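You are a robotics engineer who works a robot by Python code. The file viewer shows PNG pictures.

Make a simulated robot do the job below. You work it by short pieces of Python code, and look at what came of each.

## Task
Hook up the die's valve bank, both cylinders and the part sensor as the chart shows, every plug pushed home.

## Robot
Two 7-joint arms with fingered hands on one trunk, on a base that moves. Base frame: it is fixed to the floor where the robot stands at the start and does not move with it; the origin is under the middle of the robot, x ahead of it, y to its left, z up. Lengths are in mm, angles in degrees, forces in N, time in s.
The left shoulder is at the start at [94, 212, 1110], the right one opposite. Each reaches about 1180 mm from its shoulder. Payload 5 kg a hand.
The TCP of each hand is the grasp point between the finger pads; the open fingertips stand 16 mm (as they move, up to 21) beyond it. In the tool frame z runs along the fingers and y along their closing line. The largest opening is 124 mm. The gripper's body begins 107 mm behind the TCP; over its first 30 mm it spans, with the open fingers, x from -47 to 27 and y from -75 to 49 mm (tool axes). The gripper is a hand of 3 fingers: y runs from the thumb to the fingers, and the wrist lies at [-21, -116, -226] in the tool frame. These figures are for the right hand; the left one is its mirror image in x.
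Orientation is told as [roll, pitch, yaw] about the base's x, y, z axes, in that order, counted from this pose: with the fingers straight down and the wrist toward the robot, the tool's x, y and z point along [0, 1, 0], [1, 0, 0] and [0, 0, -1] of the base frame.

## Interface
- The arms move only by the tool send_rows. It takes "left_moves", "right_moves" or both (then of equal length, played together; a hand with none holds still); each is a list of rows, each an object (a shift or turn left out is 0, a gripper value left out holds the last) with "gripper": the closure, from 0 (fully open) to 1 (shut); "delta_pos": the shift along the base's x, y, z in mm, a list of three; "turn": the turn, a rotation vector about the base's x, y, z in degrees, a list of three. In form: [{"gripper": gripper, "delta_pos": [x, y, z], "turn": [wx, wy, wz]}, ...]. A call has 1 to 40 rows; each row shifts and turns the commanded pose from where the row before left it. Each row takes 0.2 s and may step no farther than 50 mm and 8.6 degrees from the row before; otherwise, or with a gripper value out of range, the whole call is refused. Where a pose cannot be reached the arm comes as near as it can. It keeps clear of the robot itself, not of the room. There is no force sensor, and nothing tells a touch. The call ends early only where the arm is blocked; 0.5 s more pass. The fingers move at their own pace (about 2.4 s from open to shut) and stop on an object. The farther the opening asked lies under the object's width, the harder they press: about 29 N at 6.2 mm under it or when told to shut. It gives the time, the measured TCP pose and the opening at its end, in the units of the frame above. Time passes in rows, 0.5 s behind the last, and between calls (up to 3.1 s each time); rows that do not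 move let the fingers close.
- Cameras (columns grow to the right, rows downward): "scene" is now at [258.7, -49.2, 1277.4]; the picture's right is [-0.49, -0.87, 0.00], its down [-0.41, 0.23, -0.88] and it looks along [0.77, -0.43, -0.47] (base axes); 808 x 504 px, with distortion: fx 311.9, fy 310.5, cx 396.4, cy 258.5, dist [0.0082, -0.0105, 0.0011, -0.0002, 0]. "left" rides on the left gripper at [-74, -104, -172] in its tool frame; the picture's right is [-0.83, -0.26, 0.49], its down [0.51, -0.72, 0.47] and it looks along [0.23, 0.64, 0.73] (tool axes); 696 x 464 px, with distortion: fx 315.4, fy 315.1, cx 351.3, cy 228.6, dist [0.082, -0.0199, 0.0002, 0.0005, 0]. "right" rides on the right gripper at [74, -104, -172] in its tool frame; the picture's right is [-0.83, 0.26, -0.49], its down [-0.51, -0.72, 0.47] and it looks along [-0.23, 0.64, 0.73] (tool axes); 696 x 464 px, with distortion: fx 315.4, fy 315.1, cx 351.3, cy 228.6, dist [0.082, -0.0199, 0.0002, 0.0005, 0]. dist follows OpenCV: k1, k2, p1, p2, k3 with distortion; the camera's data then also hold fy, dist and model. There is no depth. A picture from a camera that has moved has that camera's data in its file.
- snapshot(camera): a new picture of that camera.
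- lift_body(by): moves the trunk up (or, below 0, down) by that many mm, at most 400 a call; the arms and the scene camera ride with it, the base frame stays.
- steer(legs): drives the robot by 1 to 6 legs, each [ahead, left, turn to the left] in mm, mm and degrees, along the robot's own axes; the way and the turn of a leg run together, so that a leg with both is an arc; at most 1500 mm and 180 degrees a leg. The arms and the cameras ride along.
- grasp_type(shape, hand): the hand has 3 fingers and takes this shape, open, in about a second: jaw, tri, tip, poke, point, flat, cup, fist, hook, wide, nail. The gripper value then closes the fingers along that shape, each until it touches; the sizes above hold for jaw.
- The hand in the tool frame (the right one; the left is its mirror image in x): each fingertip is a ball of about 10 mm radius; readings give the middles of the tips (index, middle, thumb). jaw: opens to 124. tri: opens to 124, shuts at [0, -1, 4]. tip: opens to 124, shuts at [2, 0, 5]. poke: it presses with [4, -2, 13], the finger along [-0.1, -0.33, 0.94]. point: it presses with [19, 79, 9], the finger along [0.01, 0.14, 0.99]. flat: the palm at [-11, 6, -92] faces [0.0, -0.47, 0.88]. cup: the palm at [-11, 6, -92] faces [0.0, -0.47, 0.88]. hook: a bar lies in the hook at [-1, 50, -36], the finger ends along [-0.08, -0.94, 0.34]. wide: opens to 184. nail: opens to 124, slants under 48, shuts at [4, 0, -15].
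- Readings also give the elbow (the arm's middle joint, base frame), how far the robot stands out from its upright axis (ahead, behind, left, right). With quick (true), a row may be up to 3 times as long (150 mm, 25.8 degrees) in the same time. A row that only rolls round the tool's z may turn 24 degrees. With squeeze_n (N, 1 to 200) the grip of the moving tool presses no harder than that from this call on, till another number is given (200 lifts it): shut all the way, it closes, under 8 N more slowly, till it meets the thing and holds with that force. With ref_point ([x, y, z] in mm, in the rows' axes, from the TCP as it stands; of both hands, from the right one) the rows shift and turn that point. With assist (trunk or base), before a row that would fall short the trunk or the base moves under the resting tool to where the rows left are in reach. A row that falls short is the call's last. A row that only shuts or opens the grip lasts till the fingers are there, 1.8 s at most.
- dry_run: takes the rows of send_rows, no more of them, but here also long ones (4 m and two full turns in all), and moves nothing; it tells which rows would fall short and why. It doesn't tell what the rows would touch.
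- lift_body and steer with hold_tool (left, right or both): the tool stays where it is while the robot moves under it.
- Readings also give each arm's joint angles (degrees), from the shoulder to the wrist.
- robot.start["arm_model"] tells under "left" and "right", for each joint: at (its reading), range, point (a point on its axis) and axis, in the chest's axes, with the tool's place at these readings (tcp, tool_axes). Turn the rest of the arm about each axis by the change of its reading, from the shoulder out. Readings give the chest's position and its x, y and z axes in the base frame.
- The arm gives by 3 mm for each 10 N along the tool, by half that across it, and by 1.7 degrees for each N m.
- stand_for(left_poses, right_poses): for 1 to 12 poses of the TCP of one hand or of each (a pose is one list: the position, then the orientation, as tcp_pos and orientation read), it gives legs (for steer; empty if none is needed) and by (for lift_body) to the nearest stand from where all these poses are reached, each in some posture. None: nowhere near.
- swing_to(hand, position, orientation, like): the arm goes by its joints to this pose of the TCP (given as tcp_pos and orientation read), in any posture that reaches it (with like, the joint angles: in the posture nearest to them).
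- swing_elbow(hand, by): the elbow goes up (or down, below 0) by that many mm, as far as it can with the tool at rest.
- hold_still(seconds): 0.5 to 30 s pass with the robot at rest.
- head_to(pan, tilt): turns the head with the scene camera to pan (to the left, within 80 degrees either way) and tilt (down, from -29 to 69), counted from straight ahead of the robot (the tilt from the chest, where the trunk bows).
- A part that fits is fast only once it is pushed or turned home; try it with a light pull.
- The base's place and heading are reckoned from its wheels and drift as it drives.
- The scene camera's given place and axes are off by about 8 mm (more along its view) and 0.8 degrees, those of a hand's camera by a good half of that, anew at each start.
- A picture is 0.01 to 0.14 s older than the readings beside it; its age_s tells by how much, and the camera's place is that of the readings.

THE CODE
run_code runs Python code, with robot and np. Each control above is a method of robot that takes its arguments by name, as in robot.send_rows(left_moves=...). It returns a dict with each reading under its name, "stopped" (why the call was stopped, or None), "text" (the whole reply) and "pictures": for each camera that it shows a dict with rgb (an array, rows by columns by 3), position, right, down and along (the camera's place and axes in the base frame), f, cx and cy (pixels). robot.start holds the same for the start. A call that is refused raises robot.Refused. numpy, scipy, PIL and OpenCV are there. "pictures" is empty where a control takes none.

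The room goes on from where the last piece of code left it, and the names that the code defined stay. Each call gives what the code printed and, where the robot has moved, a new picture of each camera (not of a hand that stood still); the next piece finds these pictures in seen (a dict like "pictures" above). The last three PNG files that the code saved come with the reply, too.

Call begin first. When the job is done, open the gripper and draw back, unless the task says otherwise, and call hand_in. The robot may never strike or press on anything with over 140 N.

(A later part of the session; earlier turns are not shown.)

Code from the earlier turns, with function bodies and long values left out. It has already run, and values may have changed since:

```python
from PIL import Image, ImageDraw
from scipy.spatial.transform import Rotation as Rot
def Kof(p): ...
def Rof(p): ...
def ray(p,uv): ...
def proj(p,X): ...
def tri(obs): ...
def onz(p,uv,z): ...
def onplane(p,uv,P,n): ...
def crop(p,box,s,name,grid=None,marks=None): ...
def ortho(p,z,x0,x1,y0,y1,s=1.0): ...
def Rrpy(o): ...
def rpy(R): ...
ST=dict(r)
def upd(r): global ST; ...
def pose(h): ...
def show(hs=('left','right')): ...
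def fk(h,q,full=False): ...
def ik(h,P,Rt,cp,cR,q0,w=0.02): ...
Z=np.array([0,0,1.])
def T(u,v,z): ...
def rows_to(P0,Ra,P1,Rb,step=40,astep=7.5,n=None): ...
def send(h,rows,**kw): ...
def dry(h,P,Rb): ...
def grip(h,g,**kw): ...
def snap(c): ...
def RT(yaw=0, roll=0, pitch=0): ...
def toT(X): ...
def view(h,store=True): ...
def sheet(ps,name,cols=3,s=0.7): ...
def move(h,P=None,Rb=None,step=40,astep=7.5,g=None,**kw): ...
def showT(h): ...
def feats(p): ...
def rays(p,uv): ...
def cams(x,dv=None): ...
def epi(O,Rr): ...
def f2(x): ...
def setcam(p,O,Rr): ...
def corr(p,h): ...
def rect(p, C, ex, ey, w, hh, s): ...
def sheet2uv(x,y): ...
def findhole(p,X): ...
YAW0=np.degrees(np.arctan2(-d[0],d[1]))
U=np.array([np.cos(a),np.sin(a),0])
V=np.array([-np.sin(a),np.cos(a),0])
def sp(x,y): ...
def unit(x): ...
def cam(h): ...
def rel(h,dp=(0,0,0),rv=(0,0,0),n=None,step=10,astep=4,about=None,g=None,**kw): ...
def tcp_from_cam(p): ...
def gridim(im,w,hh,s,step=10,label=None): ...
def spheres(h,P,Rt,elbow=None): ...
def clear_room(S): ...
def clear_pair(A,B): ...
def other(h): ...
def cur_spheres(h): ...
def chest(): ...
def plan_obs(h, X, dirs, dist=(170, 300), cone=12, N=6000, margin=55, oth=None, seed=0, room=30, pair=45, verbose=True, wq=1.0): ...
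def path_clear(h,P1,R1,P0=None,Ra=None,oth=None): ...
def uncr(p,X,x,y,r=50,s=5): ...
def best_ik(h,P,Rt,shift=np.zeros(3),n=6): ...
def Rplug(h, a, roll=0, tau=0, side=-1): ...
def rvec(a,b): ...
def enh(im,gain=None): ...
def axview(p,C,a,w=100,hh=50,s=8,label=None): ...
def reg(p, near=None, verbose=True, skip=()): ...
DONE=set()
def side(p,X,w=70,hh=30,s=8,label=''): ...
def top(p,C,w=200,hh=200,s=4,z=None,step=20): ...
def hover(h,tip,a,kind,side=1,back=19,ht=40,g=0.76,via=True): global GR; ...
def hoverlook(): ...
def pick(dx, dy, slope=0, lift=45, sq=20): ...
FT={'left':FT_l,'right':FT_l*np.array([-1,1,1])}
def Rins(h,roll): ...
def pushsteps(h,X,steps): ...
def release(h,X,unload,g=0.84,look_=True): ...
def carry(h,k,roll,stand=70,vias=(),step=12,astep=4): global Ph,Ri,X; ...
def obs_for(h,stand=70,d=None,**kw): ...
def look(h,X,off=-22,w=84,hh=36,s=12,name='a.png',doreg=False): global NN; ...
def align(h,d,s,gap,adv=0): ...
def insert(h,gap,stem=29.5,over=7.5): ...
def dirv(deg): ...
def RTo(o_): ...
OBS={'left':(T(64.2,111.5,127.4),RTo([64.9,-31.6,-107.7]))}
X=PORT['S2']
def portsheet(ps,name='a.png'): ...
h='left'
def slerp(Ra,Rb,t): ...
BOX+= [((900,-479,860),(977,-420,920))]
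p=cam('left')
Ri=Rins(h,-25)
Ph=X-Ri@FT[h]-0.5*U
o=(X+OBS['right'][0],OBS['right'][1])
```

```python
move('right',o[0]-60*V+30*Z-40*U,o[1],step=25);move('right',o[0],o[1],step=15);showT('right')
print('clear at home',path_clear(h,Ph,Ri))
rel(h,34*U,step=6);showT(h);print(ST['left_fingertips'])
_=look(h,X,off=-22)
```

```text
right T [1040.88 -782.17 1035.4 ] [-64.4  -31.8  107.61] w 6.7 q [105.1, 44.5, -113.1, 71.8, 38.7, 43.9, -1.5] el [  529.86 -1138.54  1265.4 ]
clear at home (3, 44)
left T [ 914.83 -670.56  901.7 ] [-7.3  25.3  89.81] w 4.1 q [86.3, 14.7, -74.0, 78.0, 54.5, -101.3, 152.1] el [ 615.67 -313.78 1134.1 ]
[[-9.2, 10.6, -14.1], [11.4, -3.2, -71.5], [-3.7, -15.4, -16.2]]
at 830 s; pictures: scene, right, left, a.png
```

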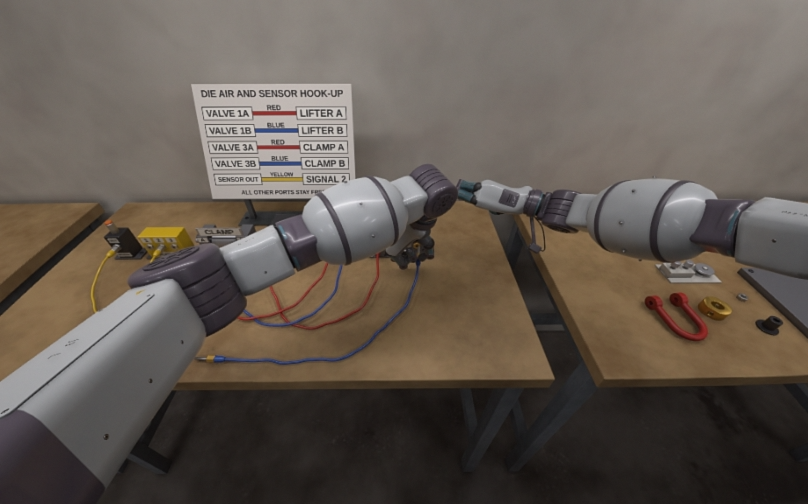

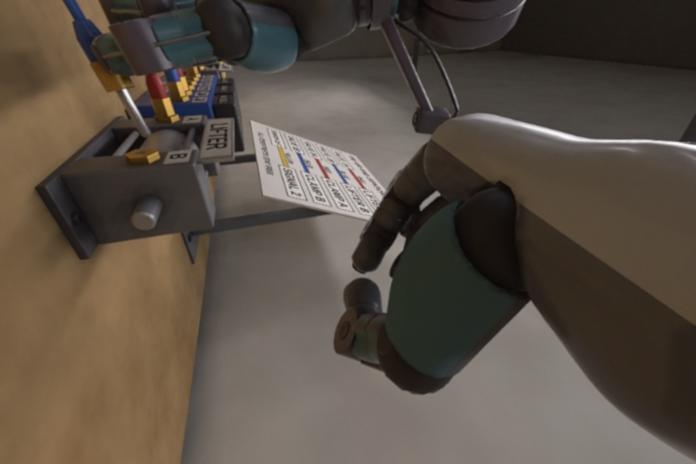

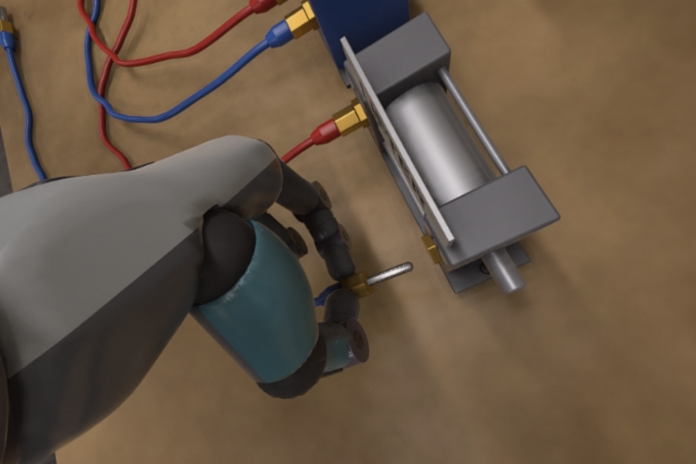

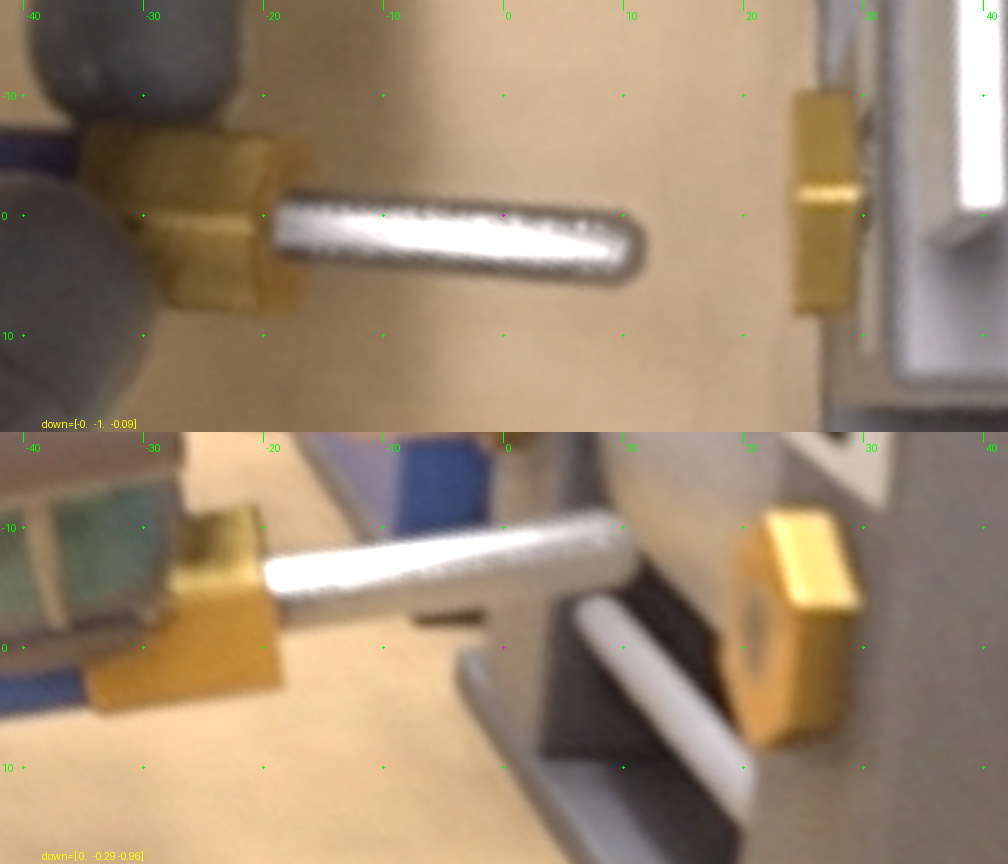

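```python
for i in range(3):
    rel(h,g=1.0,n=4,squeeze_n=14);print(ST['left_fingertips'],ST['left_gripper_width'])
_=look(h,X,off=-22)
```

```text
[[-6.4, 10.0, -14.1], [11.4, -3.2, -71.5], [-4.3, -16.9, -16.1]] 4.1
[[-6.4, 10.0, -14.1], [11.4, -3.2, -71.5], [-3.6, -17.5, -15.0]] 4.1
[[-6.4, 10.0, -14.1], [11.4, -3.2, -71.5], [-3.6, -17.5, -15.0]] 4.1
at 833 s; pictures: scene, a.png
```

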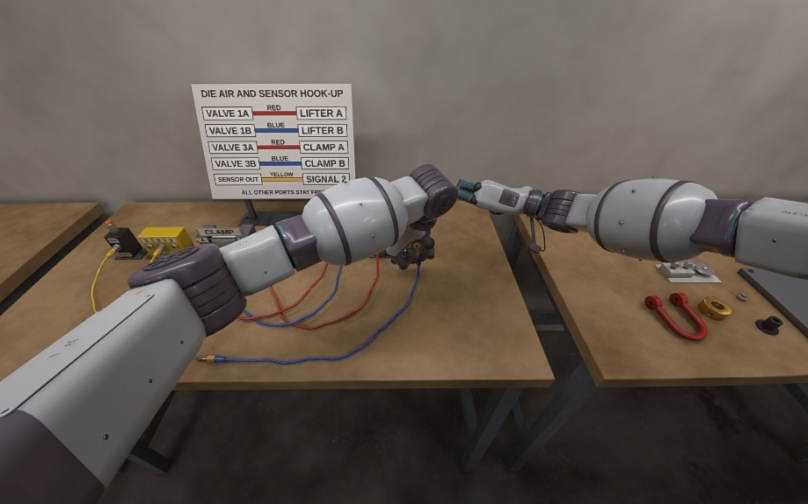

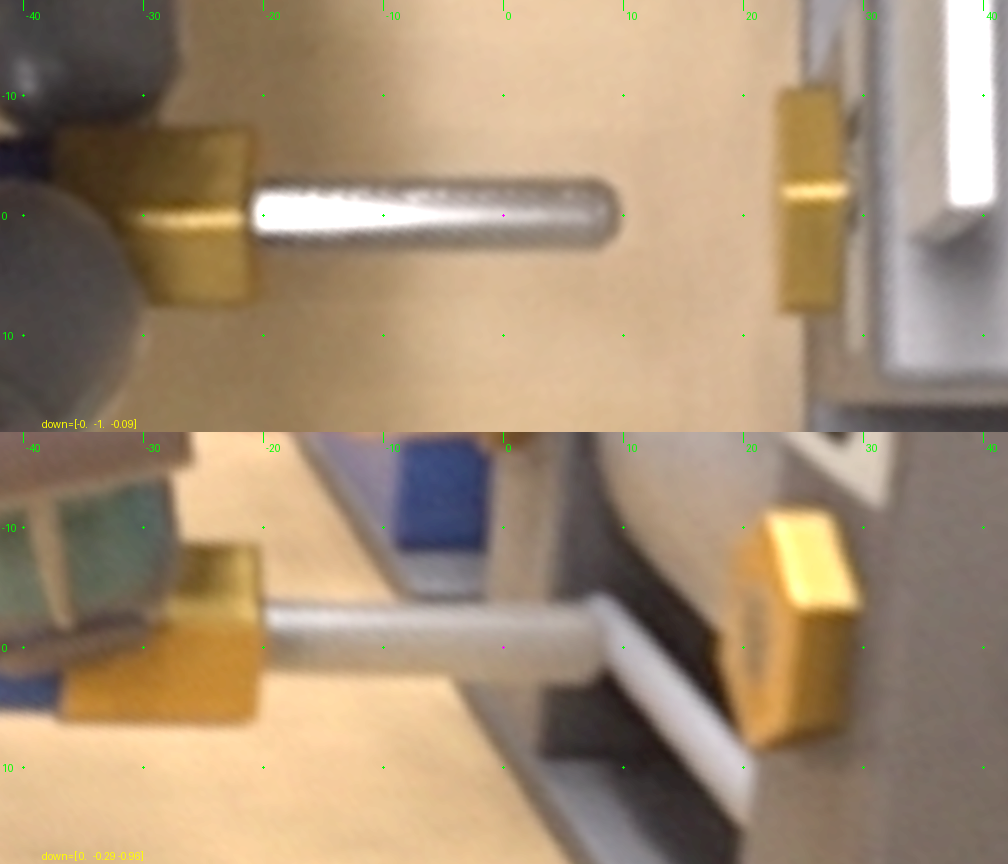

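```python
align(h,[1.2,1.0],[0.0,0.015],13,adv=9);print(ST['left_fingertips'])
_=look(h,X,off=-22)
```

```text
offset v,z [-1.14 -0.7 ] slope deg [ 0.08 -0.93]
left T [ 923.58 -668.45  900.2 ] [-8.3  25.2  89.41] w 4.1 q [86.4, 14.5, -74.0, 77.1, 53.7, -100.5, 151.4] el [ 612.67 -317.05 1133.3 ]
[[-6.4, 10.0, -14.1], [11.4, -3.2, -71.5], [-3.6, -17.5, -15.0]]
at 834 s; pictures: scene, left, a.png
```

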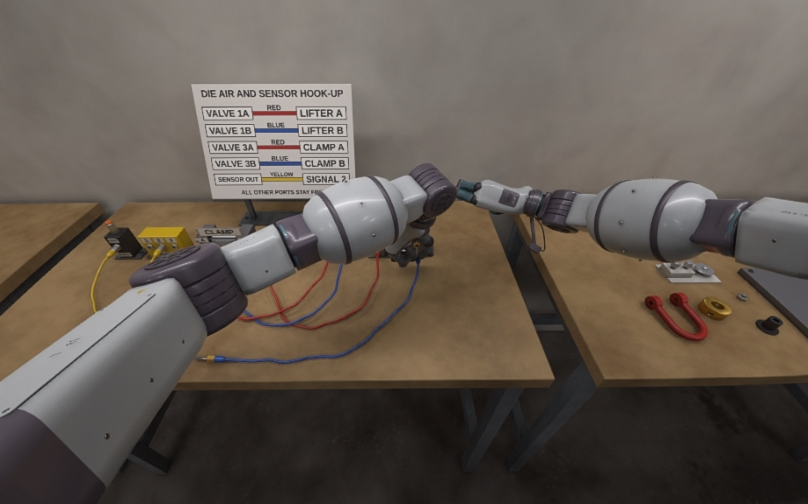

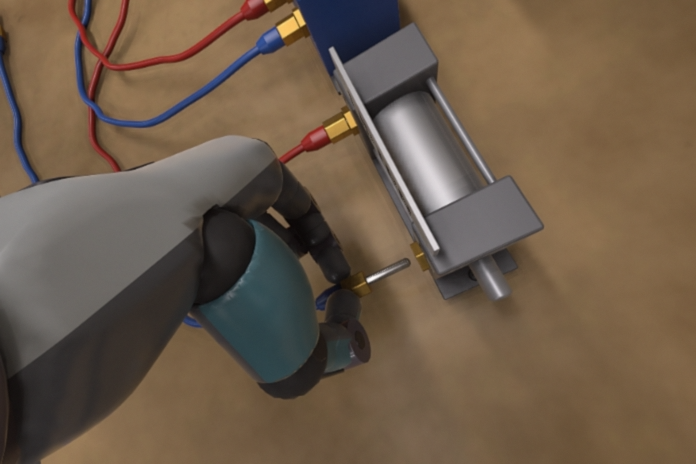

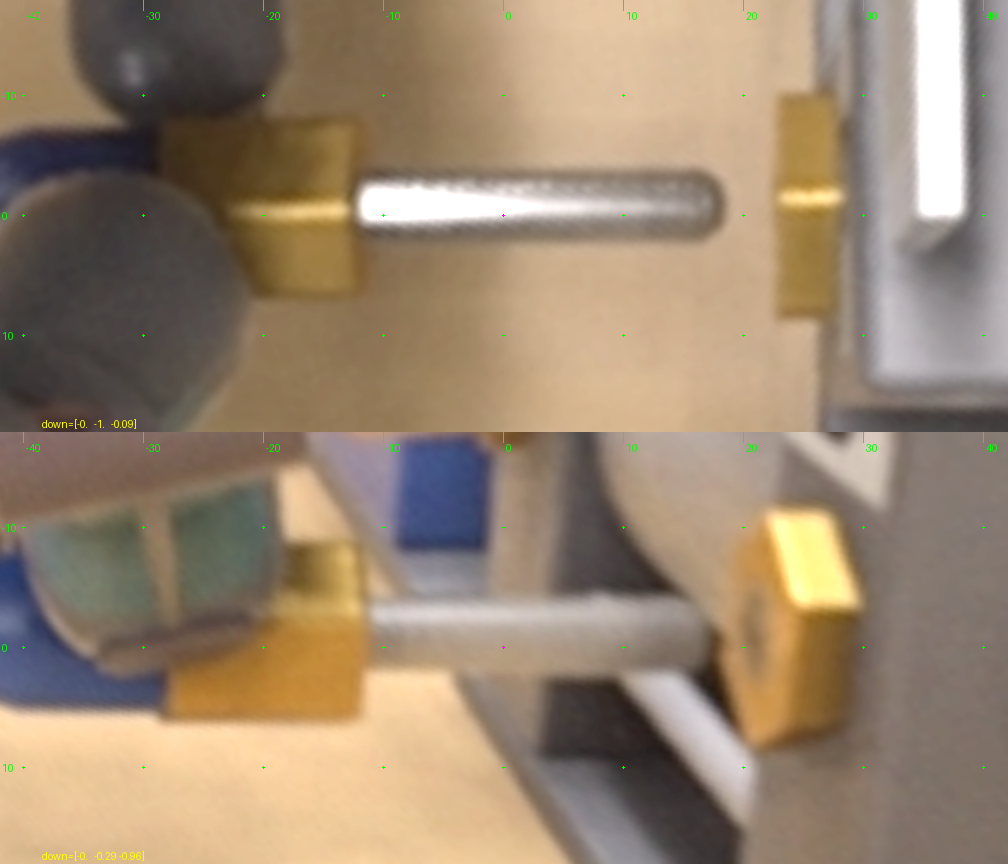

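```python
insert(h,4.3);showT(h)
```

```text
cmd 12.3 lag 0.5 w 4.1
cmd 24.8 lag 2.6 w 4.1
cmd 33.8 lag 3.8 w 3.7
cmd 38.3 lag 2.9 w 3.8
cmd 41.3 lag 4.4 w 3.7
left T [ 960.52 -670.35  901.6 ] [-8.6  25.3  89.61] w 3.7 q [88.1, 11.7, -74.2, 68.9, 53.7, -97.8, 147.3] el [ 618.48 -342.81 1146.8 ]
at 841 s; pictures: scene, left, a.png
```

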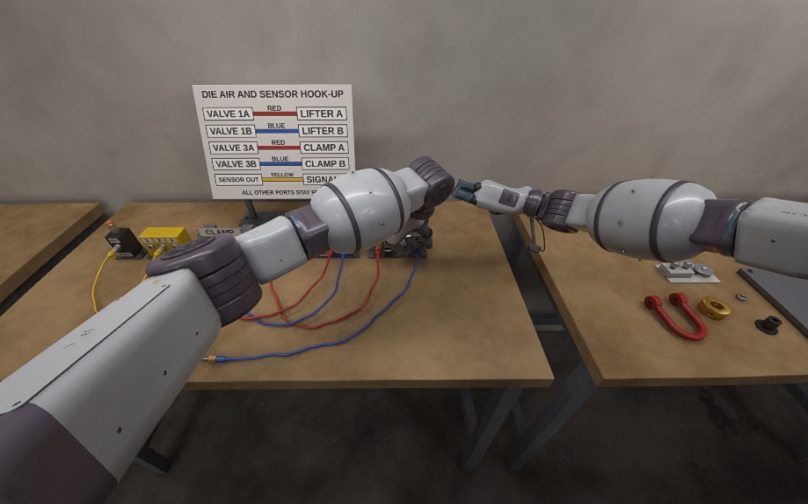

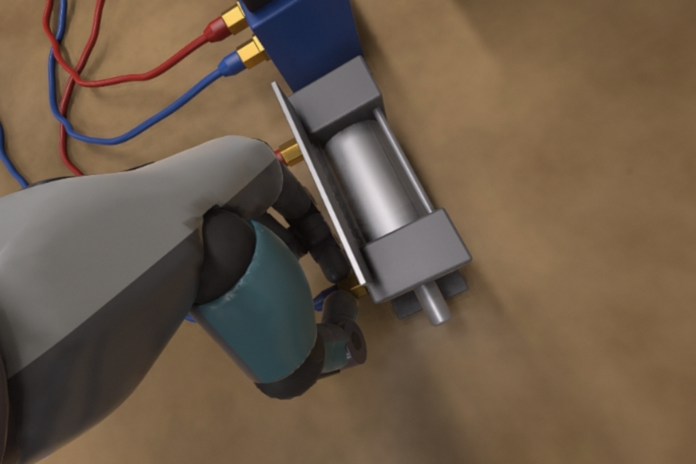

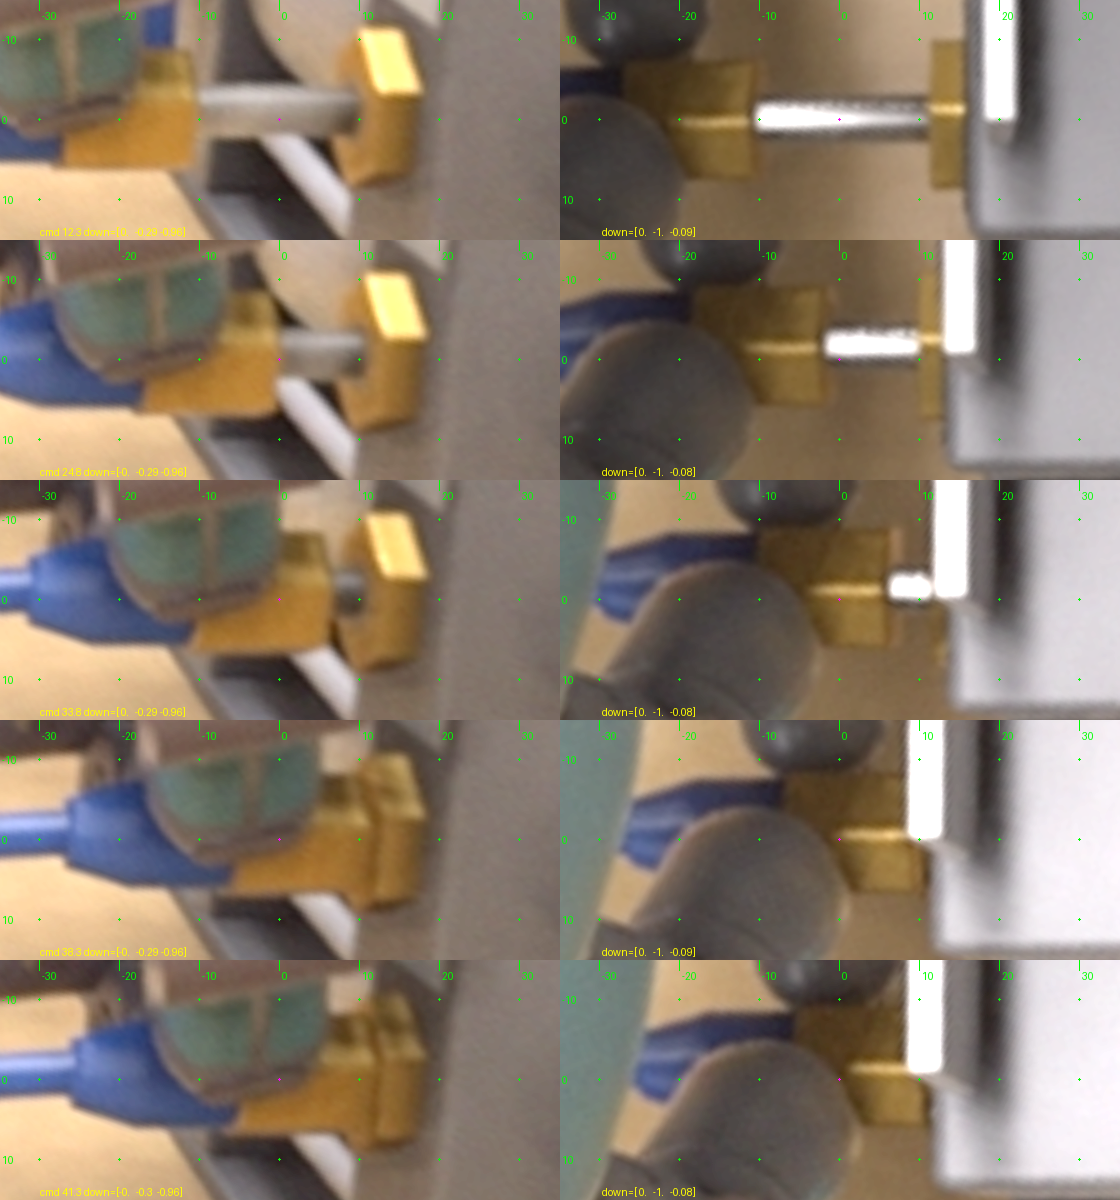

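```python
pushsteps(h,X,(0,1.5))
import shutil;shutil.copy('a.png','b.png')
release(h,X,7.0);DONE.add('LB')
```

```text
left T [ 960.52 -670.35  901.6 ] [-8.6  25.3  89.61] w 3.7 q [88.1, 11.7, -74.2, 68.9, 53.7, -97.8, 147.3] el [ 618.48 -342.81 1146.8 ]
left T [ 960.74 -670.41  901.6 ] [-8.7  25.3  89.61] w 3.4 q [88.1, 11.7, -74.2, 68.8, 53.6, -97.8, 147.3] el [ 618.48 -342.81 1146.8 ]
left T [ 911.93 -642.06  959.5 ] [-8.5  25.3  89.51] w 20.9 q [88.8, 18.4, -71.6, 83.6, 56.4, -105.3, 152.4] el [ 617.95 -283.6  1155.3 ]
at 847 s; pictures: scene, left, b.png, a.png
```

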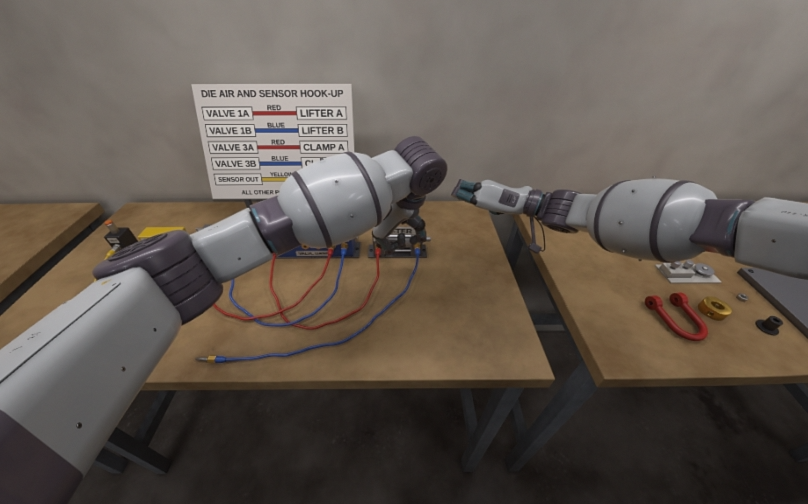

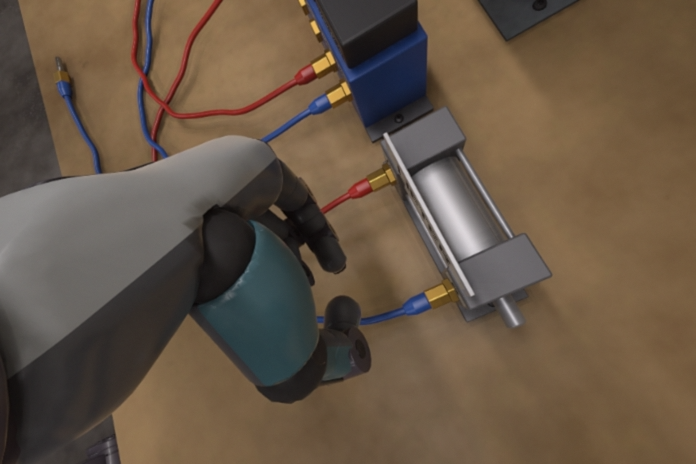

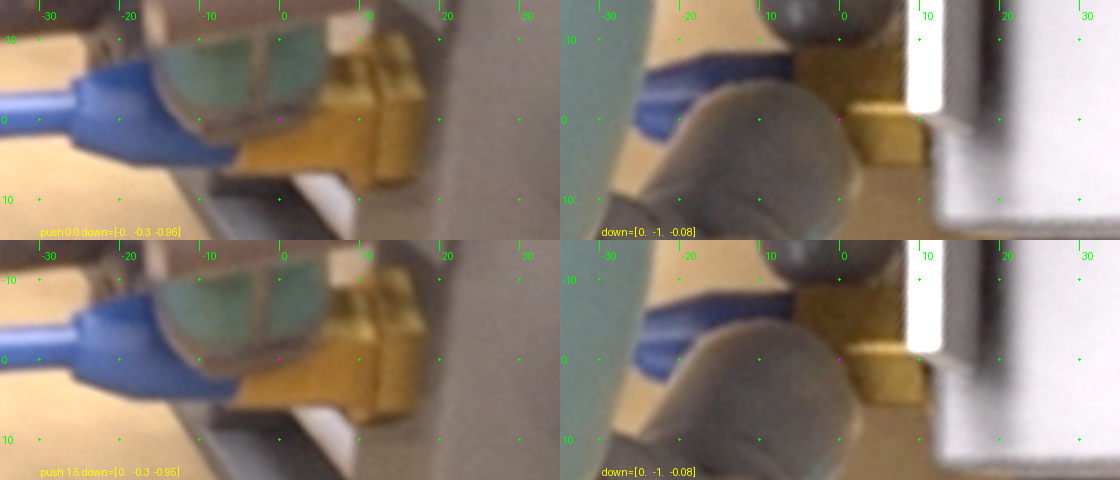

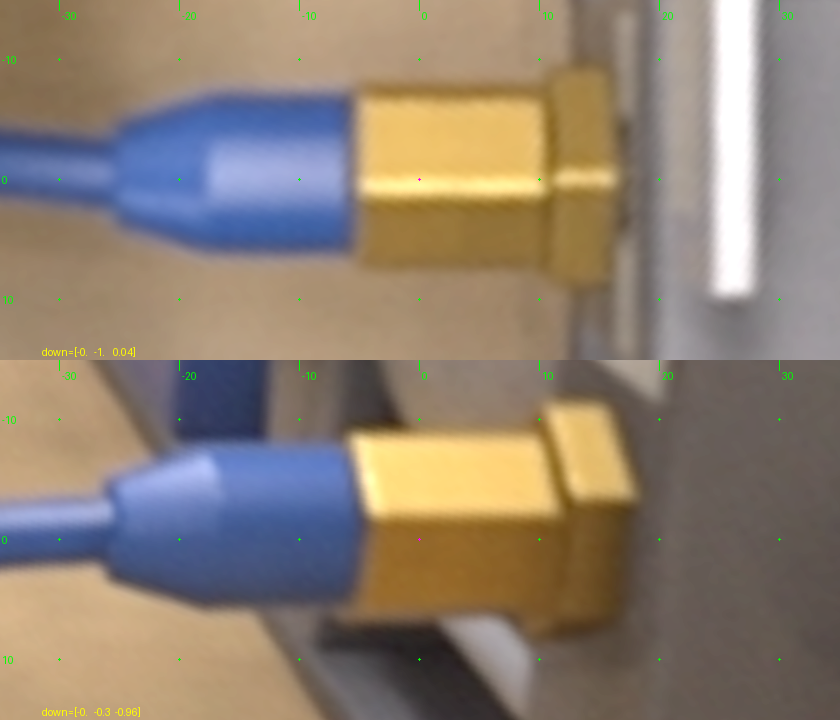

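```python
BOX+= [((900,-681,860),(977,-659,920))]
rel('right',-200*V+70*Z-120*U,step=25)
move('left',T(850,-600,1050),pose('left')[1],step=25)
Rl=Rplug('left',dirv(-45) if False else unit(U-V),side=1);Pl=T(790,-360,1100)
print(dry('left',Pl,Rl).split('\n')[0],path_clear('left',Pl,Rl))
move('left',Pl,Rl,step=30,astep=6);showT('left')
Rr=Rplug('right',V,side=1);Pr=T(780,-800,1100)
print(dry('right',Pr,Rr).split('\n')[0],path_clear('right',Pr,Rr))
```

```text
every row is in reach (124, 339)
left T [ 790.91 -359.23 1097.6 ] [-0.1  -0.1  44.91] w 20.9 q [118.6, 54.1, -98.8, 120.9, 59.0, -99.5, 110.2] el [ 488.8   -38.69 1353.3 ]
every row is in reach (150, 202)
at 854 s; pictures: scene, right, left
```

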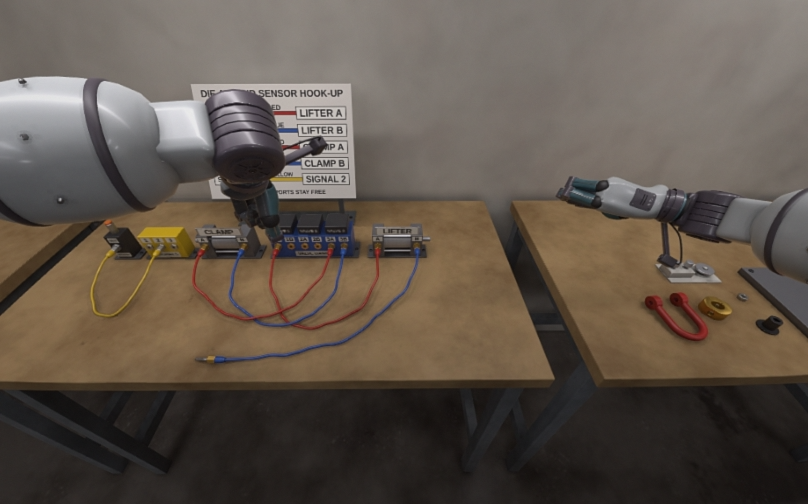

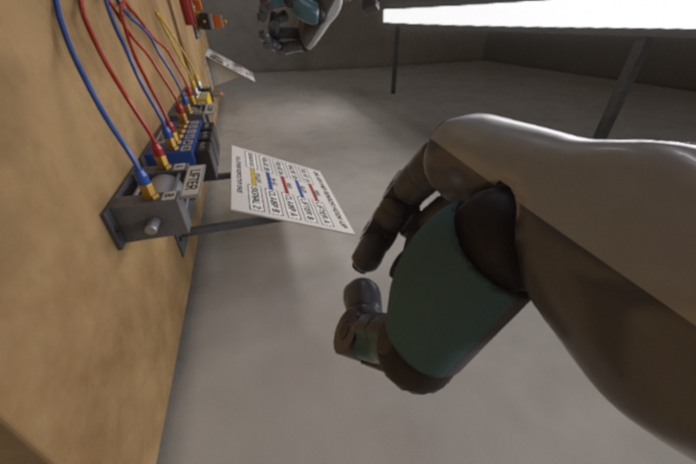

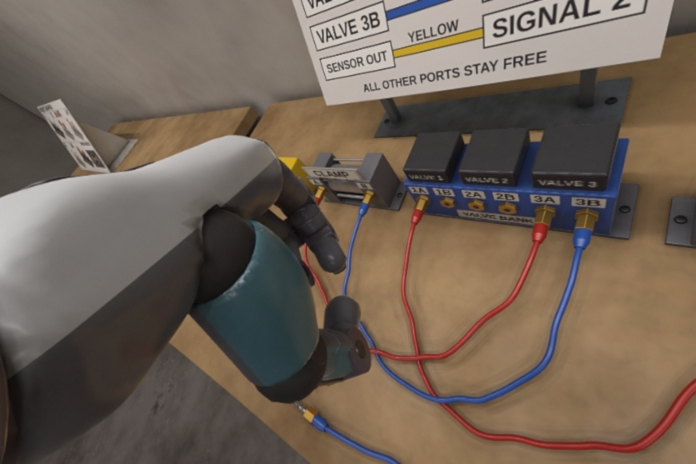

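```python
move('right',Pr,Rr,step=30,astep=6);showT('right')
print(ST['robot x, y, heading'])
r=upd(robot.steer(legs=[[0,340,0]]));print(r['stopped'],ST['robot x, y, heading'],toT(np.array(ST['robot x, y, heading'][:2]+[0])))
showT('left');showT('right')
```

```text
right T [ 778.8  -797.54 1100.5 ] [-0.1  -0.3  -0.19] w 6.7 q [92.9, 55.8, -68.4, 124.8, 52.8, -85.6, 64.2] el [  455.11 -1204.54  1238.7 ]
[0.6, -621.2, -12.3]
None [69.1, -295.8, -12.0] [ 127.24 -275.83    0.  ]
left T [ 791.3   -22.86 1098.1 ] [-0.2   0.1  45.01] w 20.9 q [118.4, 54.1, -98.9, 120.8, 59.0, -99.4, 110.3] el [ 488.8   300.56 1352.6 ]
right T [ 782.33 -461.04 1101.4 ] [-0.3  -0.2   0.01] w 6.7 q [93.0, 55.7, -68.5, 124.8, 52.7, -85.6, 64.0] el [ 457.64 -867.12 1235.9 ]
at 862 s; pictures: scene, right, left
```

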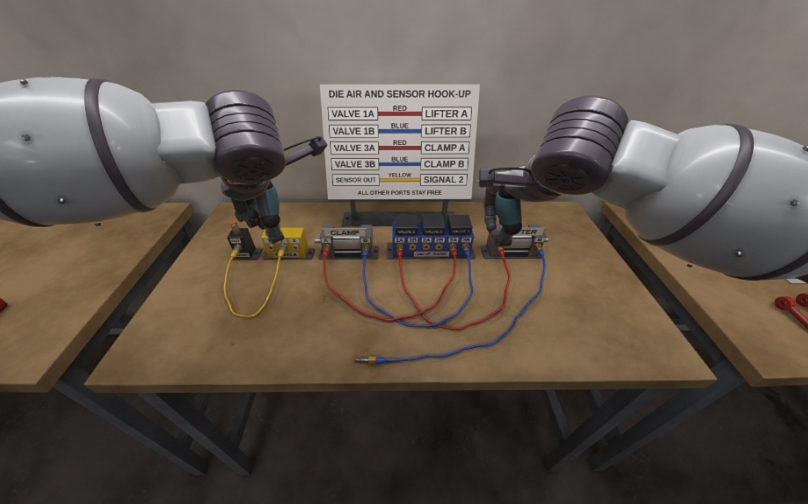

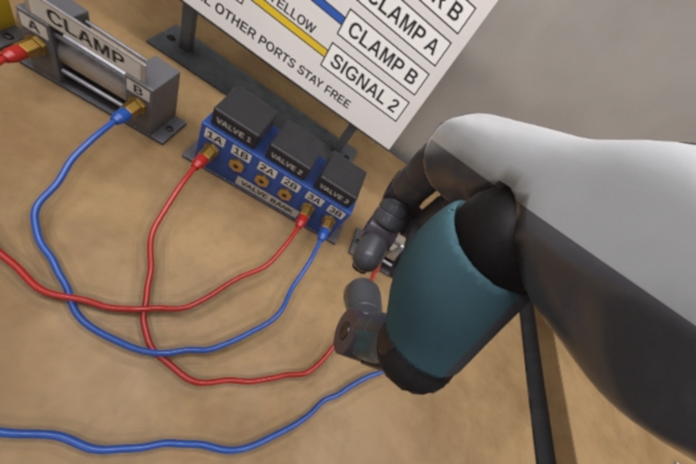

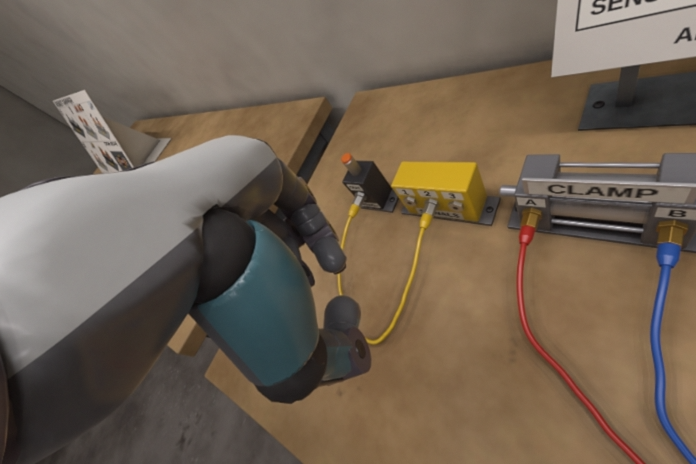

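```python
Rl=pose('left')[1];print(path_clear('left',T(820,130,1120),Rl))
move('left',T(820,130,1120),Rl,step=30)
h='right'
P=T(690,-240,990);print(dry(h,P,Rr).split('\n')[0],path_clear(h,P,Rr))
move(h,P,Rr,step=25);showT(h)
p=cam(h)
im=top(p,T(665,-205,867.4),w=200,hh=160,s=5)
Image.fromarray(np.array(im)).save('a.png')
```

```text
(163, 218)
every row is in reach (112, 234)
right T [ 691.72 -238.22  990.5 ] [-0.2  -0.3   0.01] w 6.7 q [86.4, 29.6, -80.3, 127.8, 34.6, -101.0, 86.9] el [ 573.98 -697.53 1145.3 ]
at 866 s; pictures: scene, right, left, a.png
```

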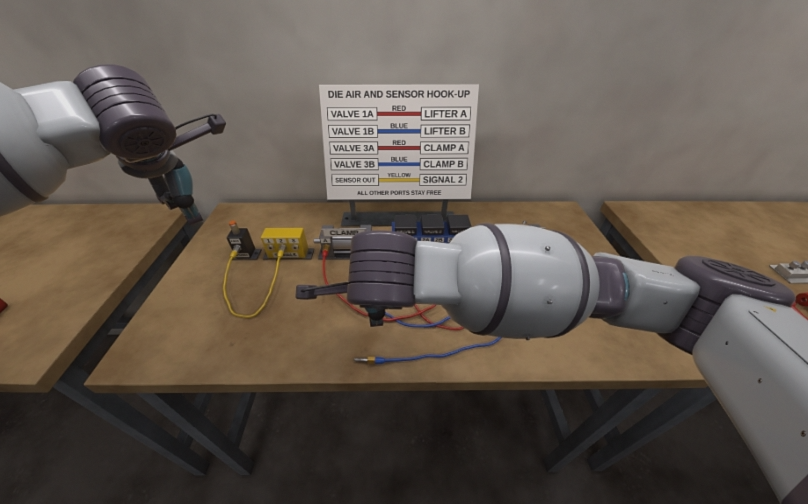

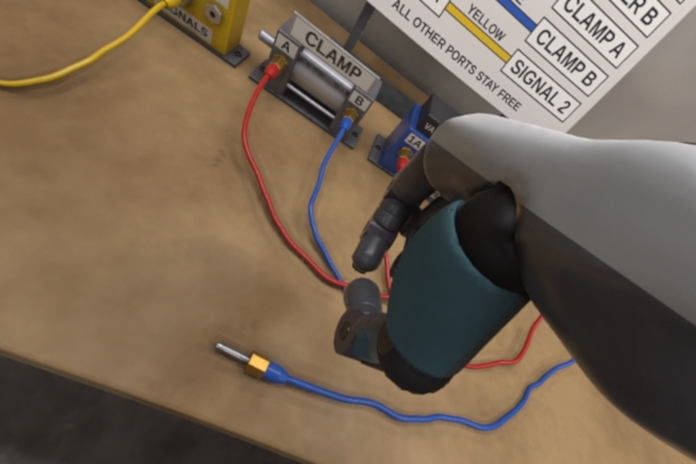

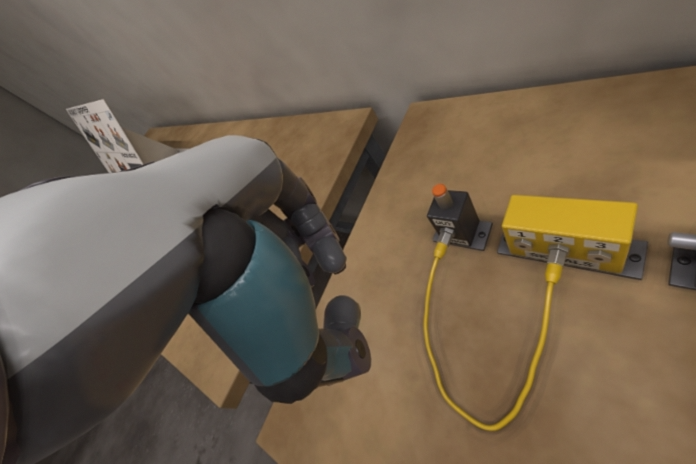

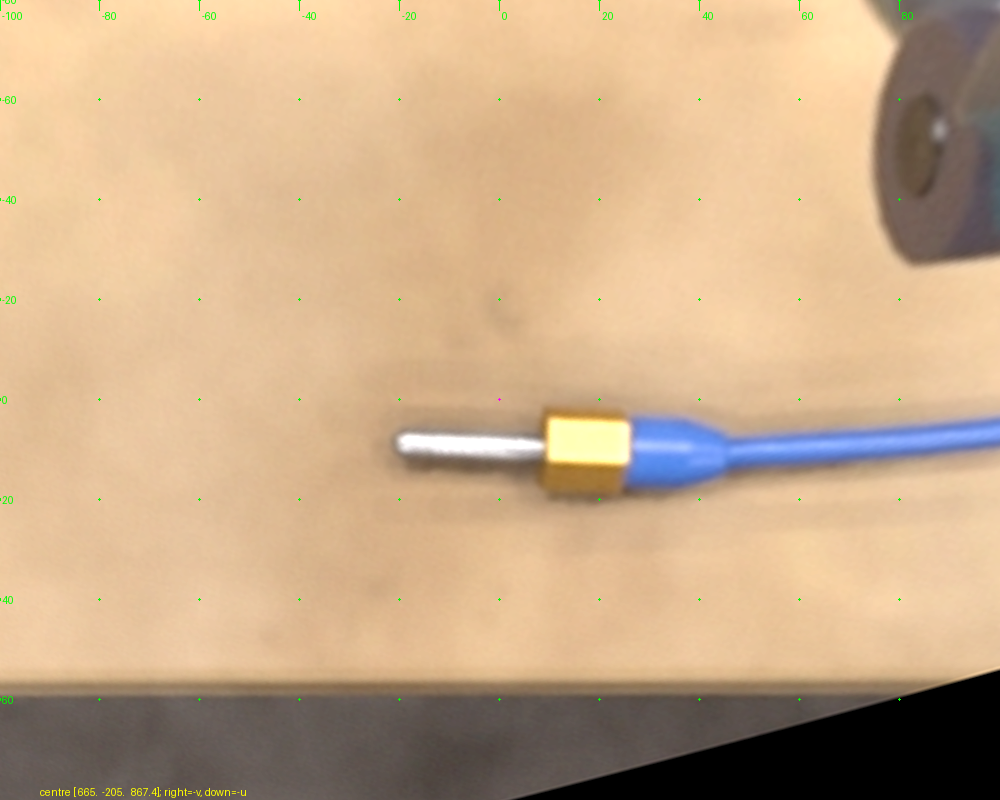

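```python
p=hover(h,T(656.3,-183.8,0),T(2.1,66.7,0)-T(0,0,0),'h',back=19.5,g=0.76)
```

```text
every row is in reach (57, 236)
right T [ 654.12 -233.09  894.4 ] [-0.2  -0.1  -1.39] w 29.3 q [79.5, 29.2, -87.8, 127.3, 23.9, -98.9, 92.0] el [ 550.49 -691.54 1093.2 ]
tcp [ 654.08 -234.37  894.44] plan [ 654.75 -232.98  895.  ]
at 870 s; pictures: scene, right, a.png
```

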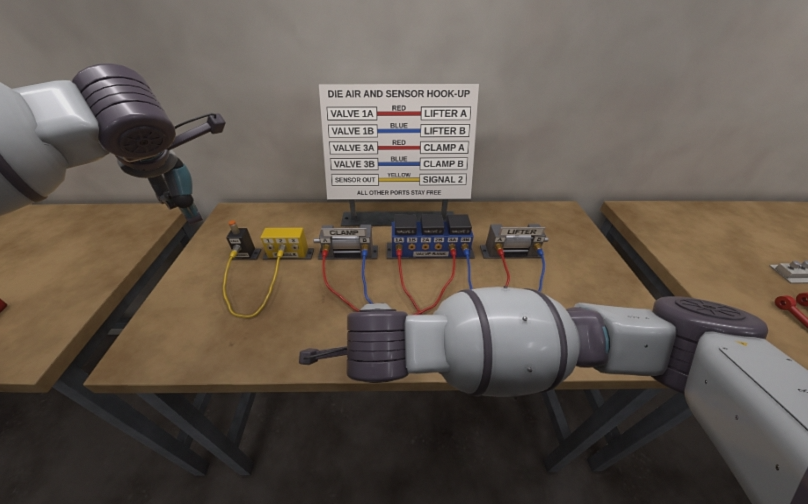

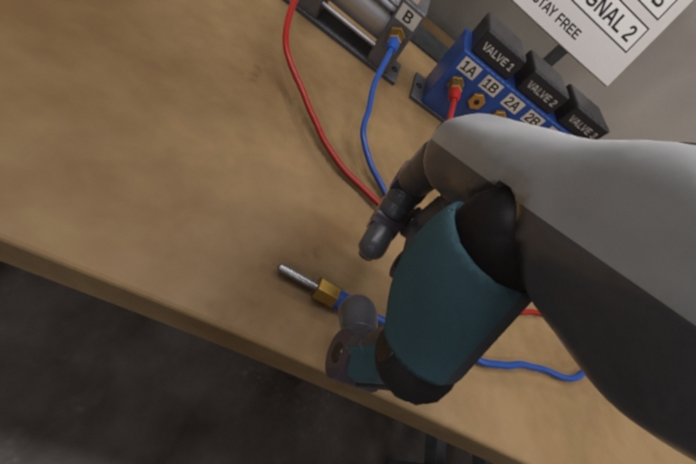

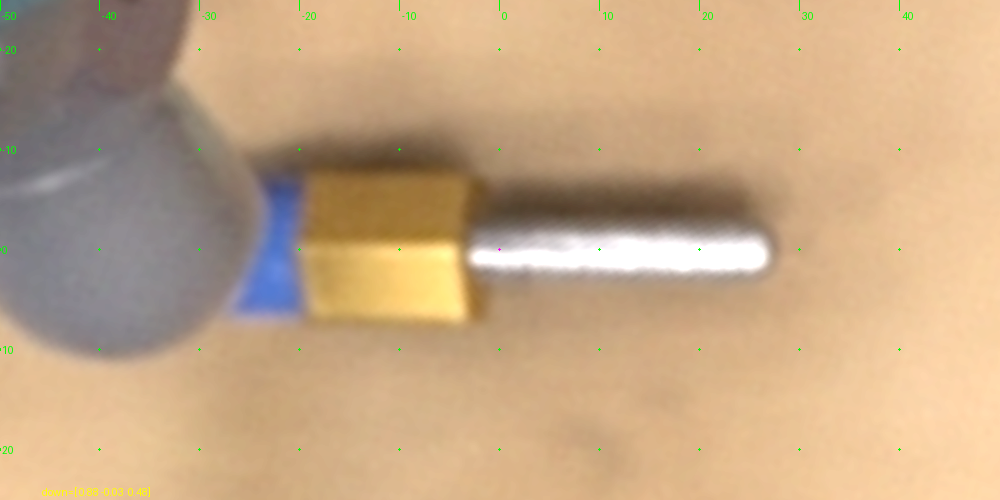

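```python
pick(-2.4,-0.1,0.008,lift=45,sq=17);print(ST['right_fingertips'])
```

```text
right T [ 655.11 -234.92  855.4 ] [-0.2  -0.1  -2.09] w 29.5 q [77.1, 29.5, -90.0, 124.9, 20.2, -96.1, 92.8] el [ 538.2  -693.86 1078.8 ]
widths [11.2, 10.8, 9.1, 6.2, 5.5, 5.8]
right T [ 653.28 -233.97  899.  ] [-0.2  -0.1  -2.09] w 5.8 q [79.8, 29.2, -87.6, 127.6, 24.4, -99.4, 92.5] el [ 549.75 -692.91 1098.9 ]
[[8.2, 12.1, -13.7], [-12.2, -3.5, -69.9], [4.1, -15.6, -15.7]]
at 879 s; pictures: scene, right, a.png
```

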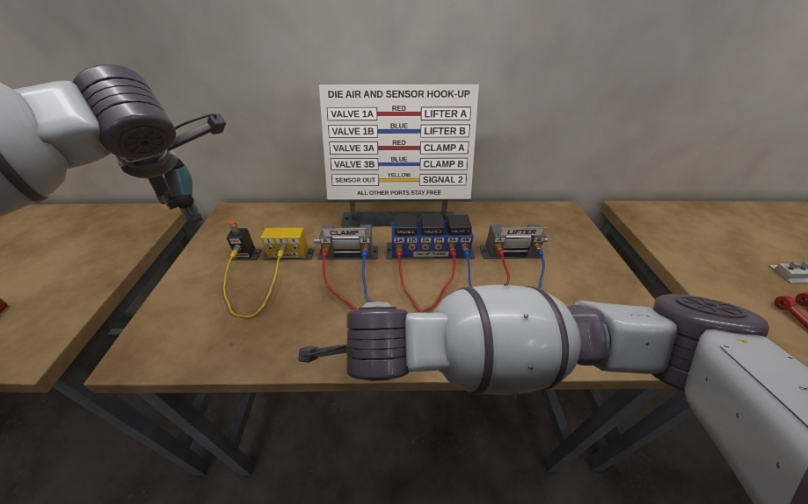

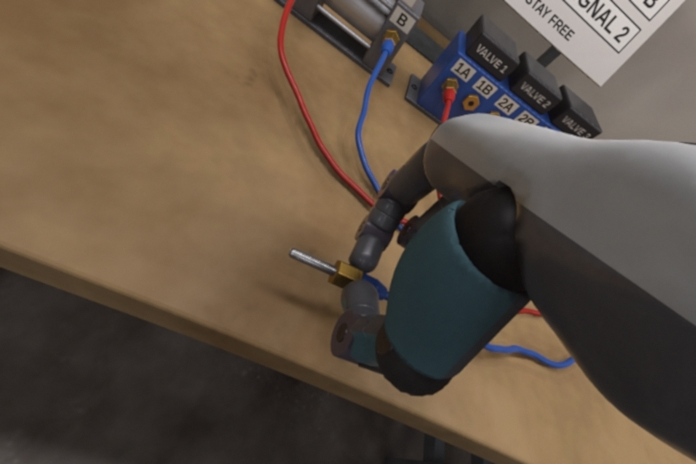

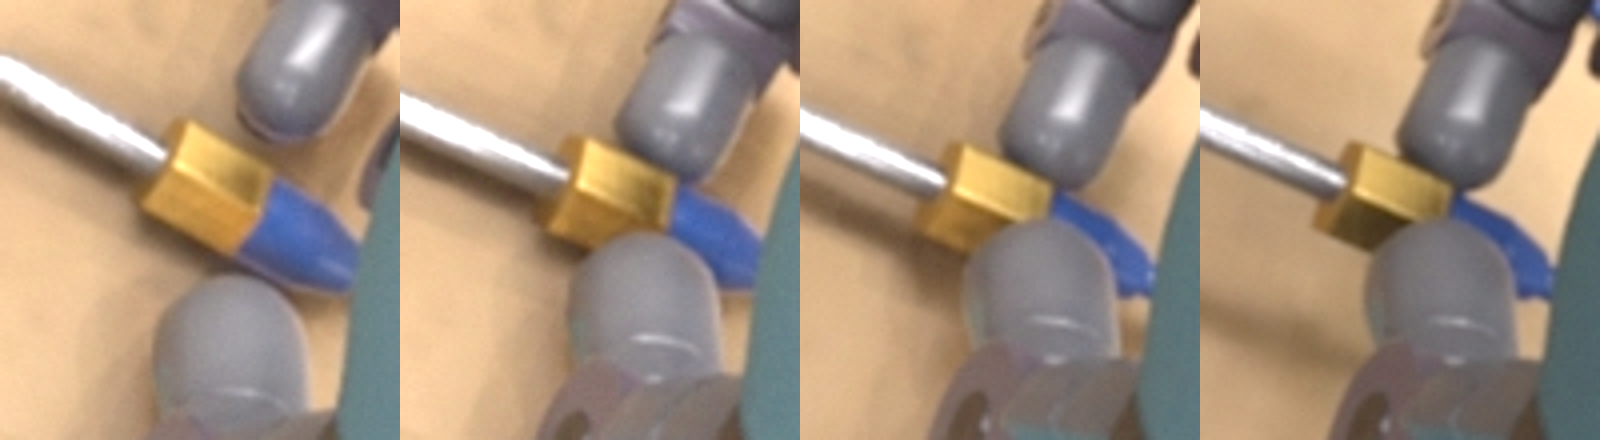

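```python
Pa,Ra_=pose(h)
Ri=Rins(h,25)
ok=carry(h,'1B',25,stand=70,vias=[(T(680,-250,950),slerp(Ra_,Ri,0.15)),(T(775,-300,968),slerp(Ra_,Ri,0.65)),(T(865,-321,945),Ri)])
print(ok,ST['right_fingertips'])
o=(X+OBS['left'][0]+25*Z+15*V,OBS['left'][1])
print(toT(o[0]),dry('left',o[0],o[1]).split('\n')[0],path_clear('left',o[0]+60*V+30*Z-40*U,o[1]),path_clear('left',o[0],o[1]))
```

```text
every row is in reach
right T [ 889.48 -318.76  898.9 ] [  9.7   24.7  -89.89] w 5.4 q [85.5, 26.3, -75.7, 90.3, 55.1, -99.8, 153.5] el [ 579.82 -674.79 1137.6 ]
True [[8.2, 12.1, -13.7], [-12.2, -2.8, -71.2], [6.4, -15.0, -16.0]]
[1041.4  -194.03 1061.94] every row is in reach (72, 110) (32, 61)
at 887 s; pictures: scene, right
```

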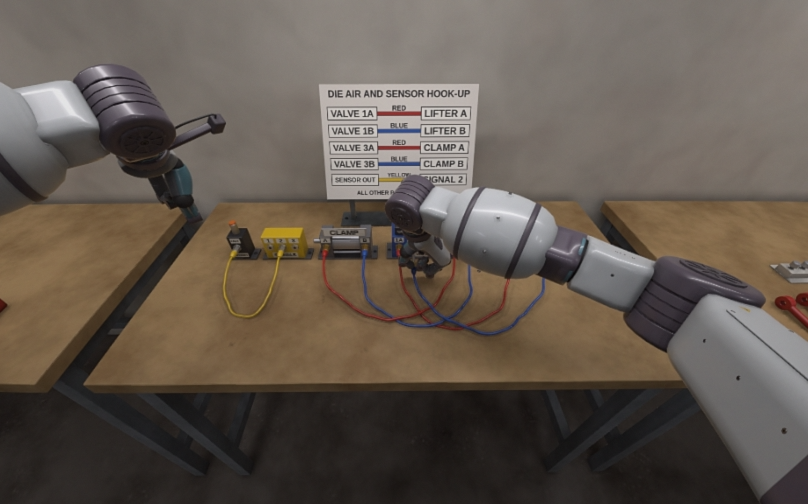

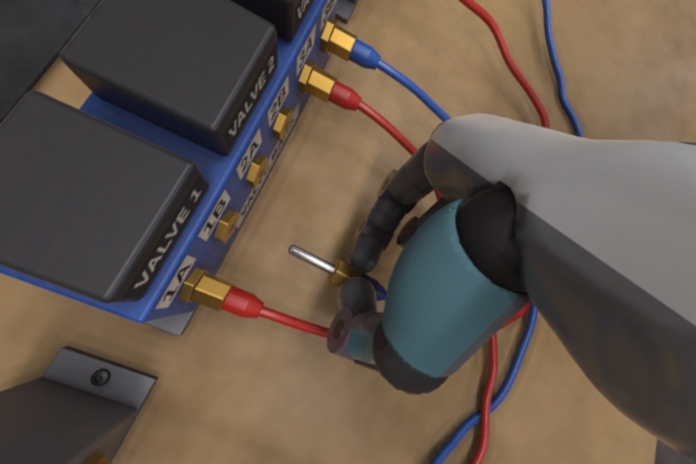

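```python
grip('left',0.95)
Pv=o[0]+200*V+60*Z-100*U
print(dry('left',Pv,o[1]).split('\n')[0],path_clear('left',Pv,o[1]))
move('left',Pv,o[1],step=25,astep=6)
move('left',o[0]+60*V+30*Z-40*U,o[1],step=25);move('left',o[0],o[1],step=15);showT('left')
print('clear at home',path_clear(h,Ph,Ri))
rel(h,g=1.0,n=2,squeeze_n=15)
rel(h,30*U,step=6);showT(h);print(ST['right_fingertips'])
_=look(h,X,off=-22)
```

```text
every row is in reach (125, 225)
left T [1043.93 -194.52 1062.  ] [  64.7   -31.8  -107.49] w 5.6 q [116.7, 38.0, -128.8, 78.5, -117.0, -42.0, 163.0] el [ 577.4   205.24 1328.5 ]
clear at home (-9, 49)
right T [ 919.16 -319.09  899.7 ] [  9.7   25.2  -89.39] w 5.1 q [86.3, 24.6, -75.5, 85.0, 55.2, -97.9, 149.9] el [ 588.5  -655.44 1140.6 ]
[[6.7, 11.2, -13.8], [-12.2, -2.8, -71.2], [3.4, -15.8, -16.0]]
at 902 s; pictures: scene, right, left, a.png
```

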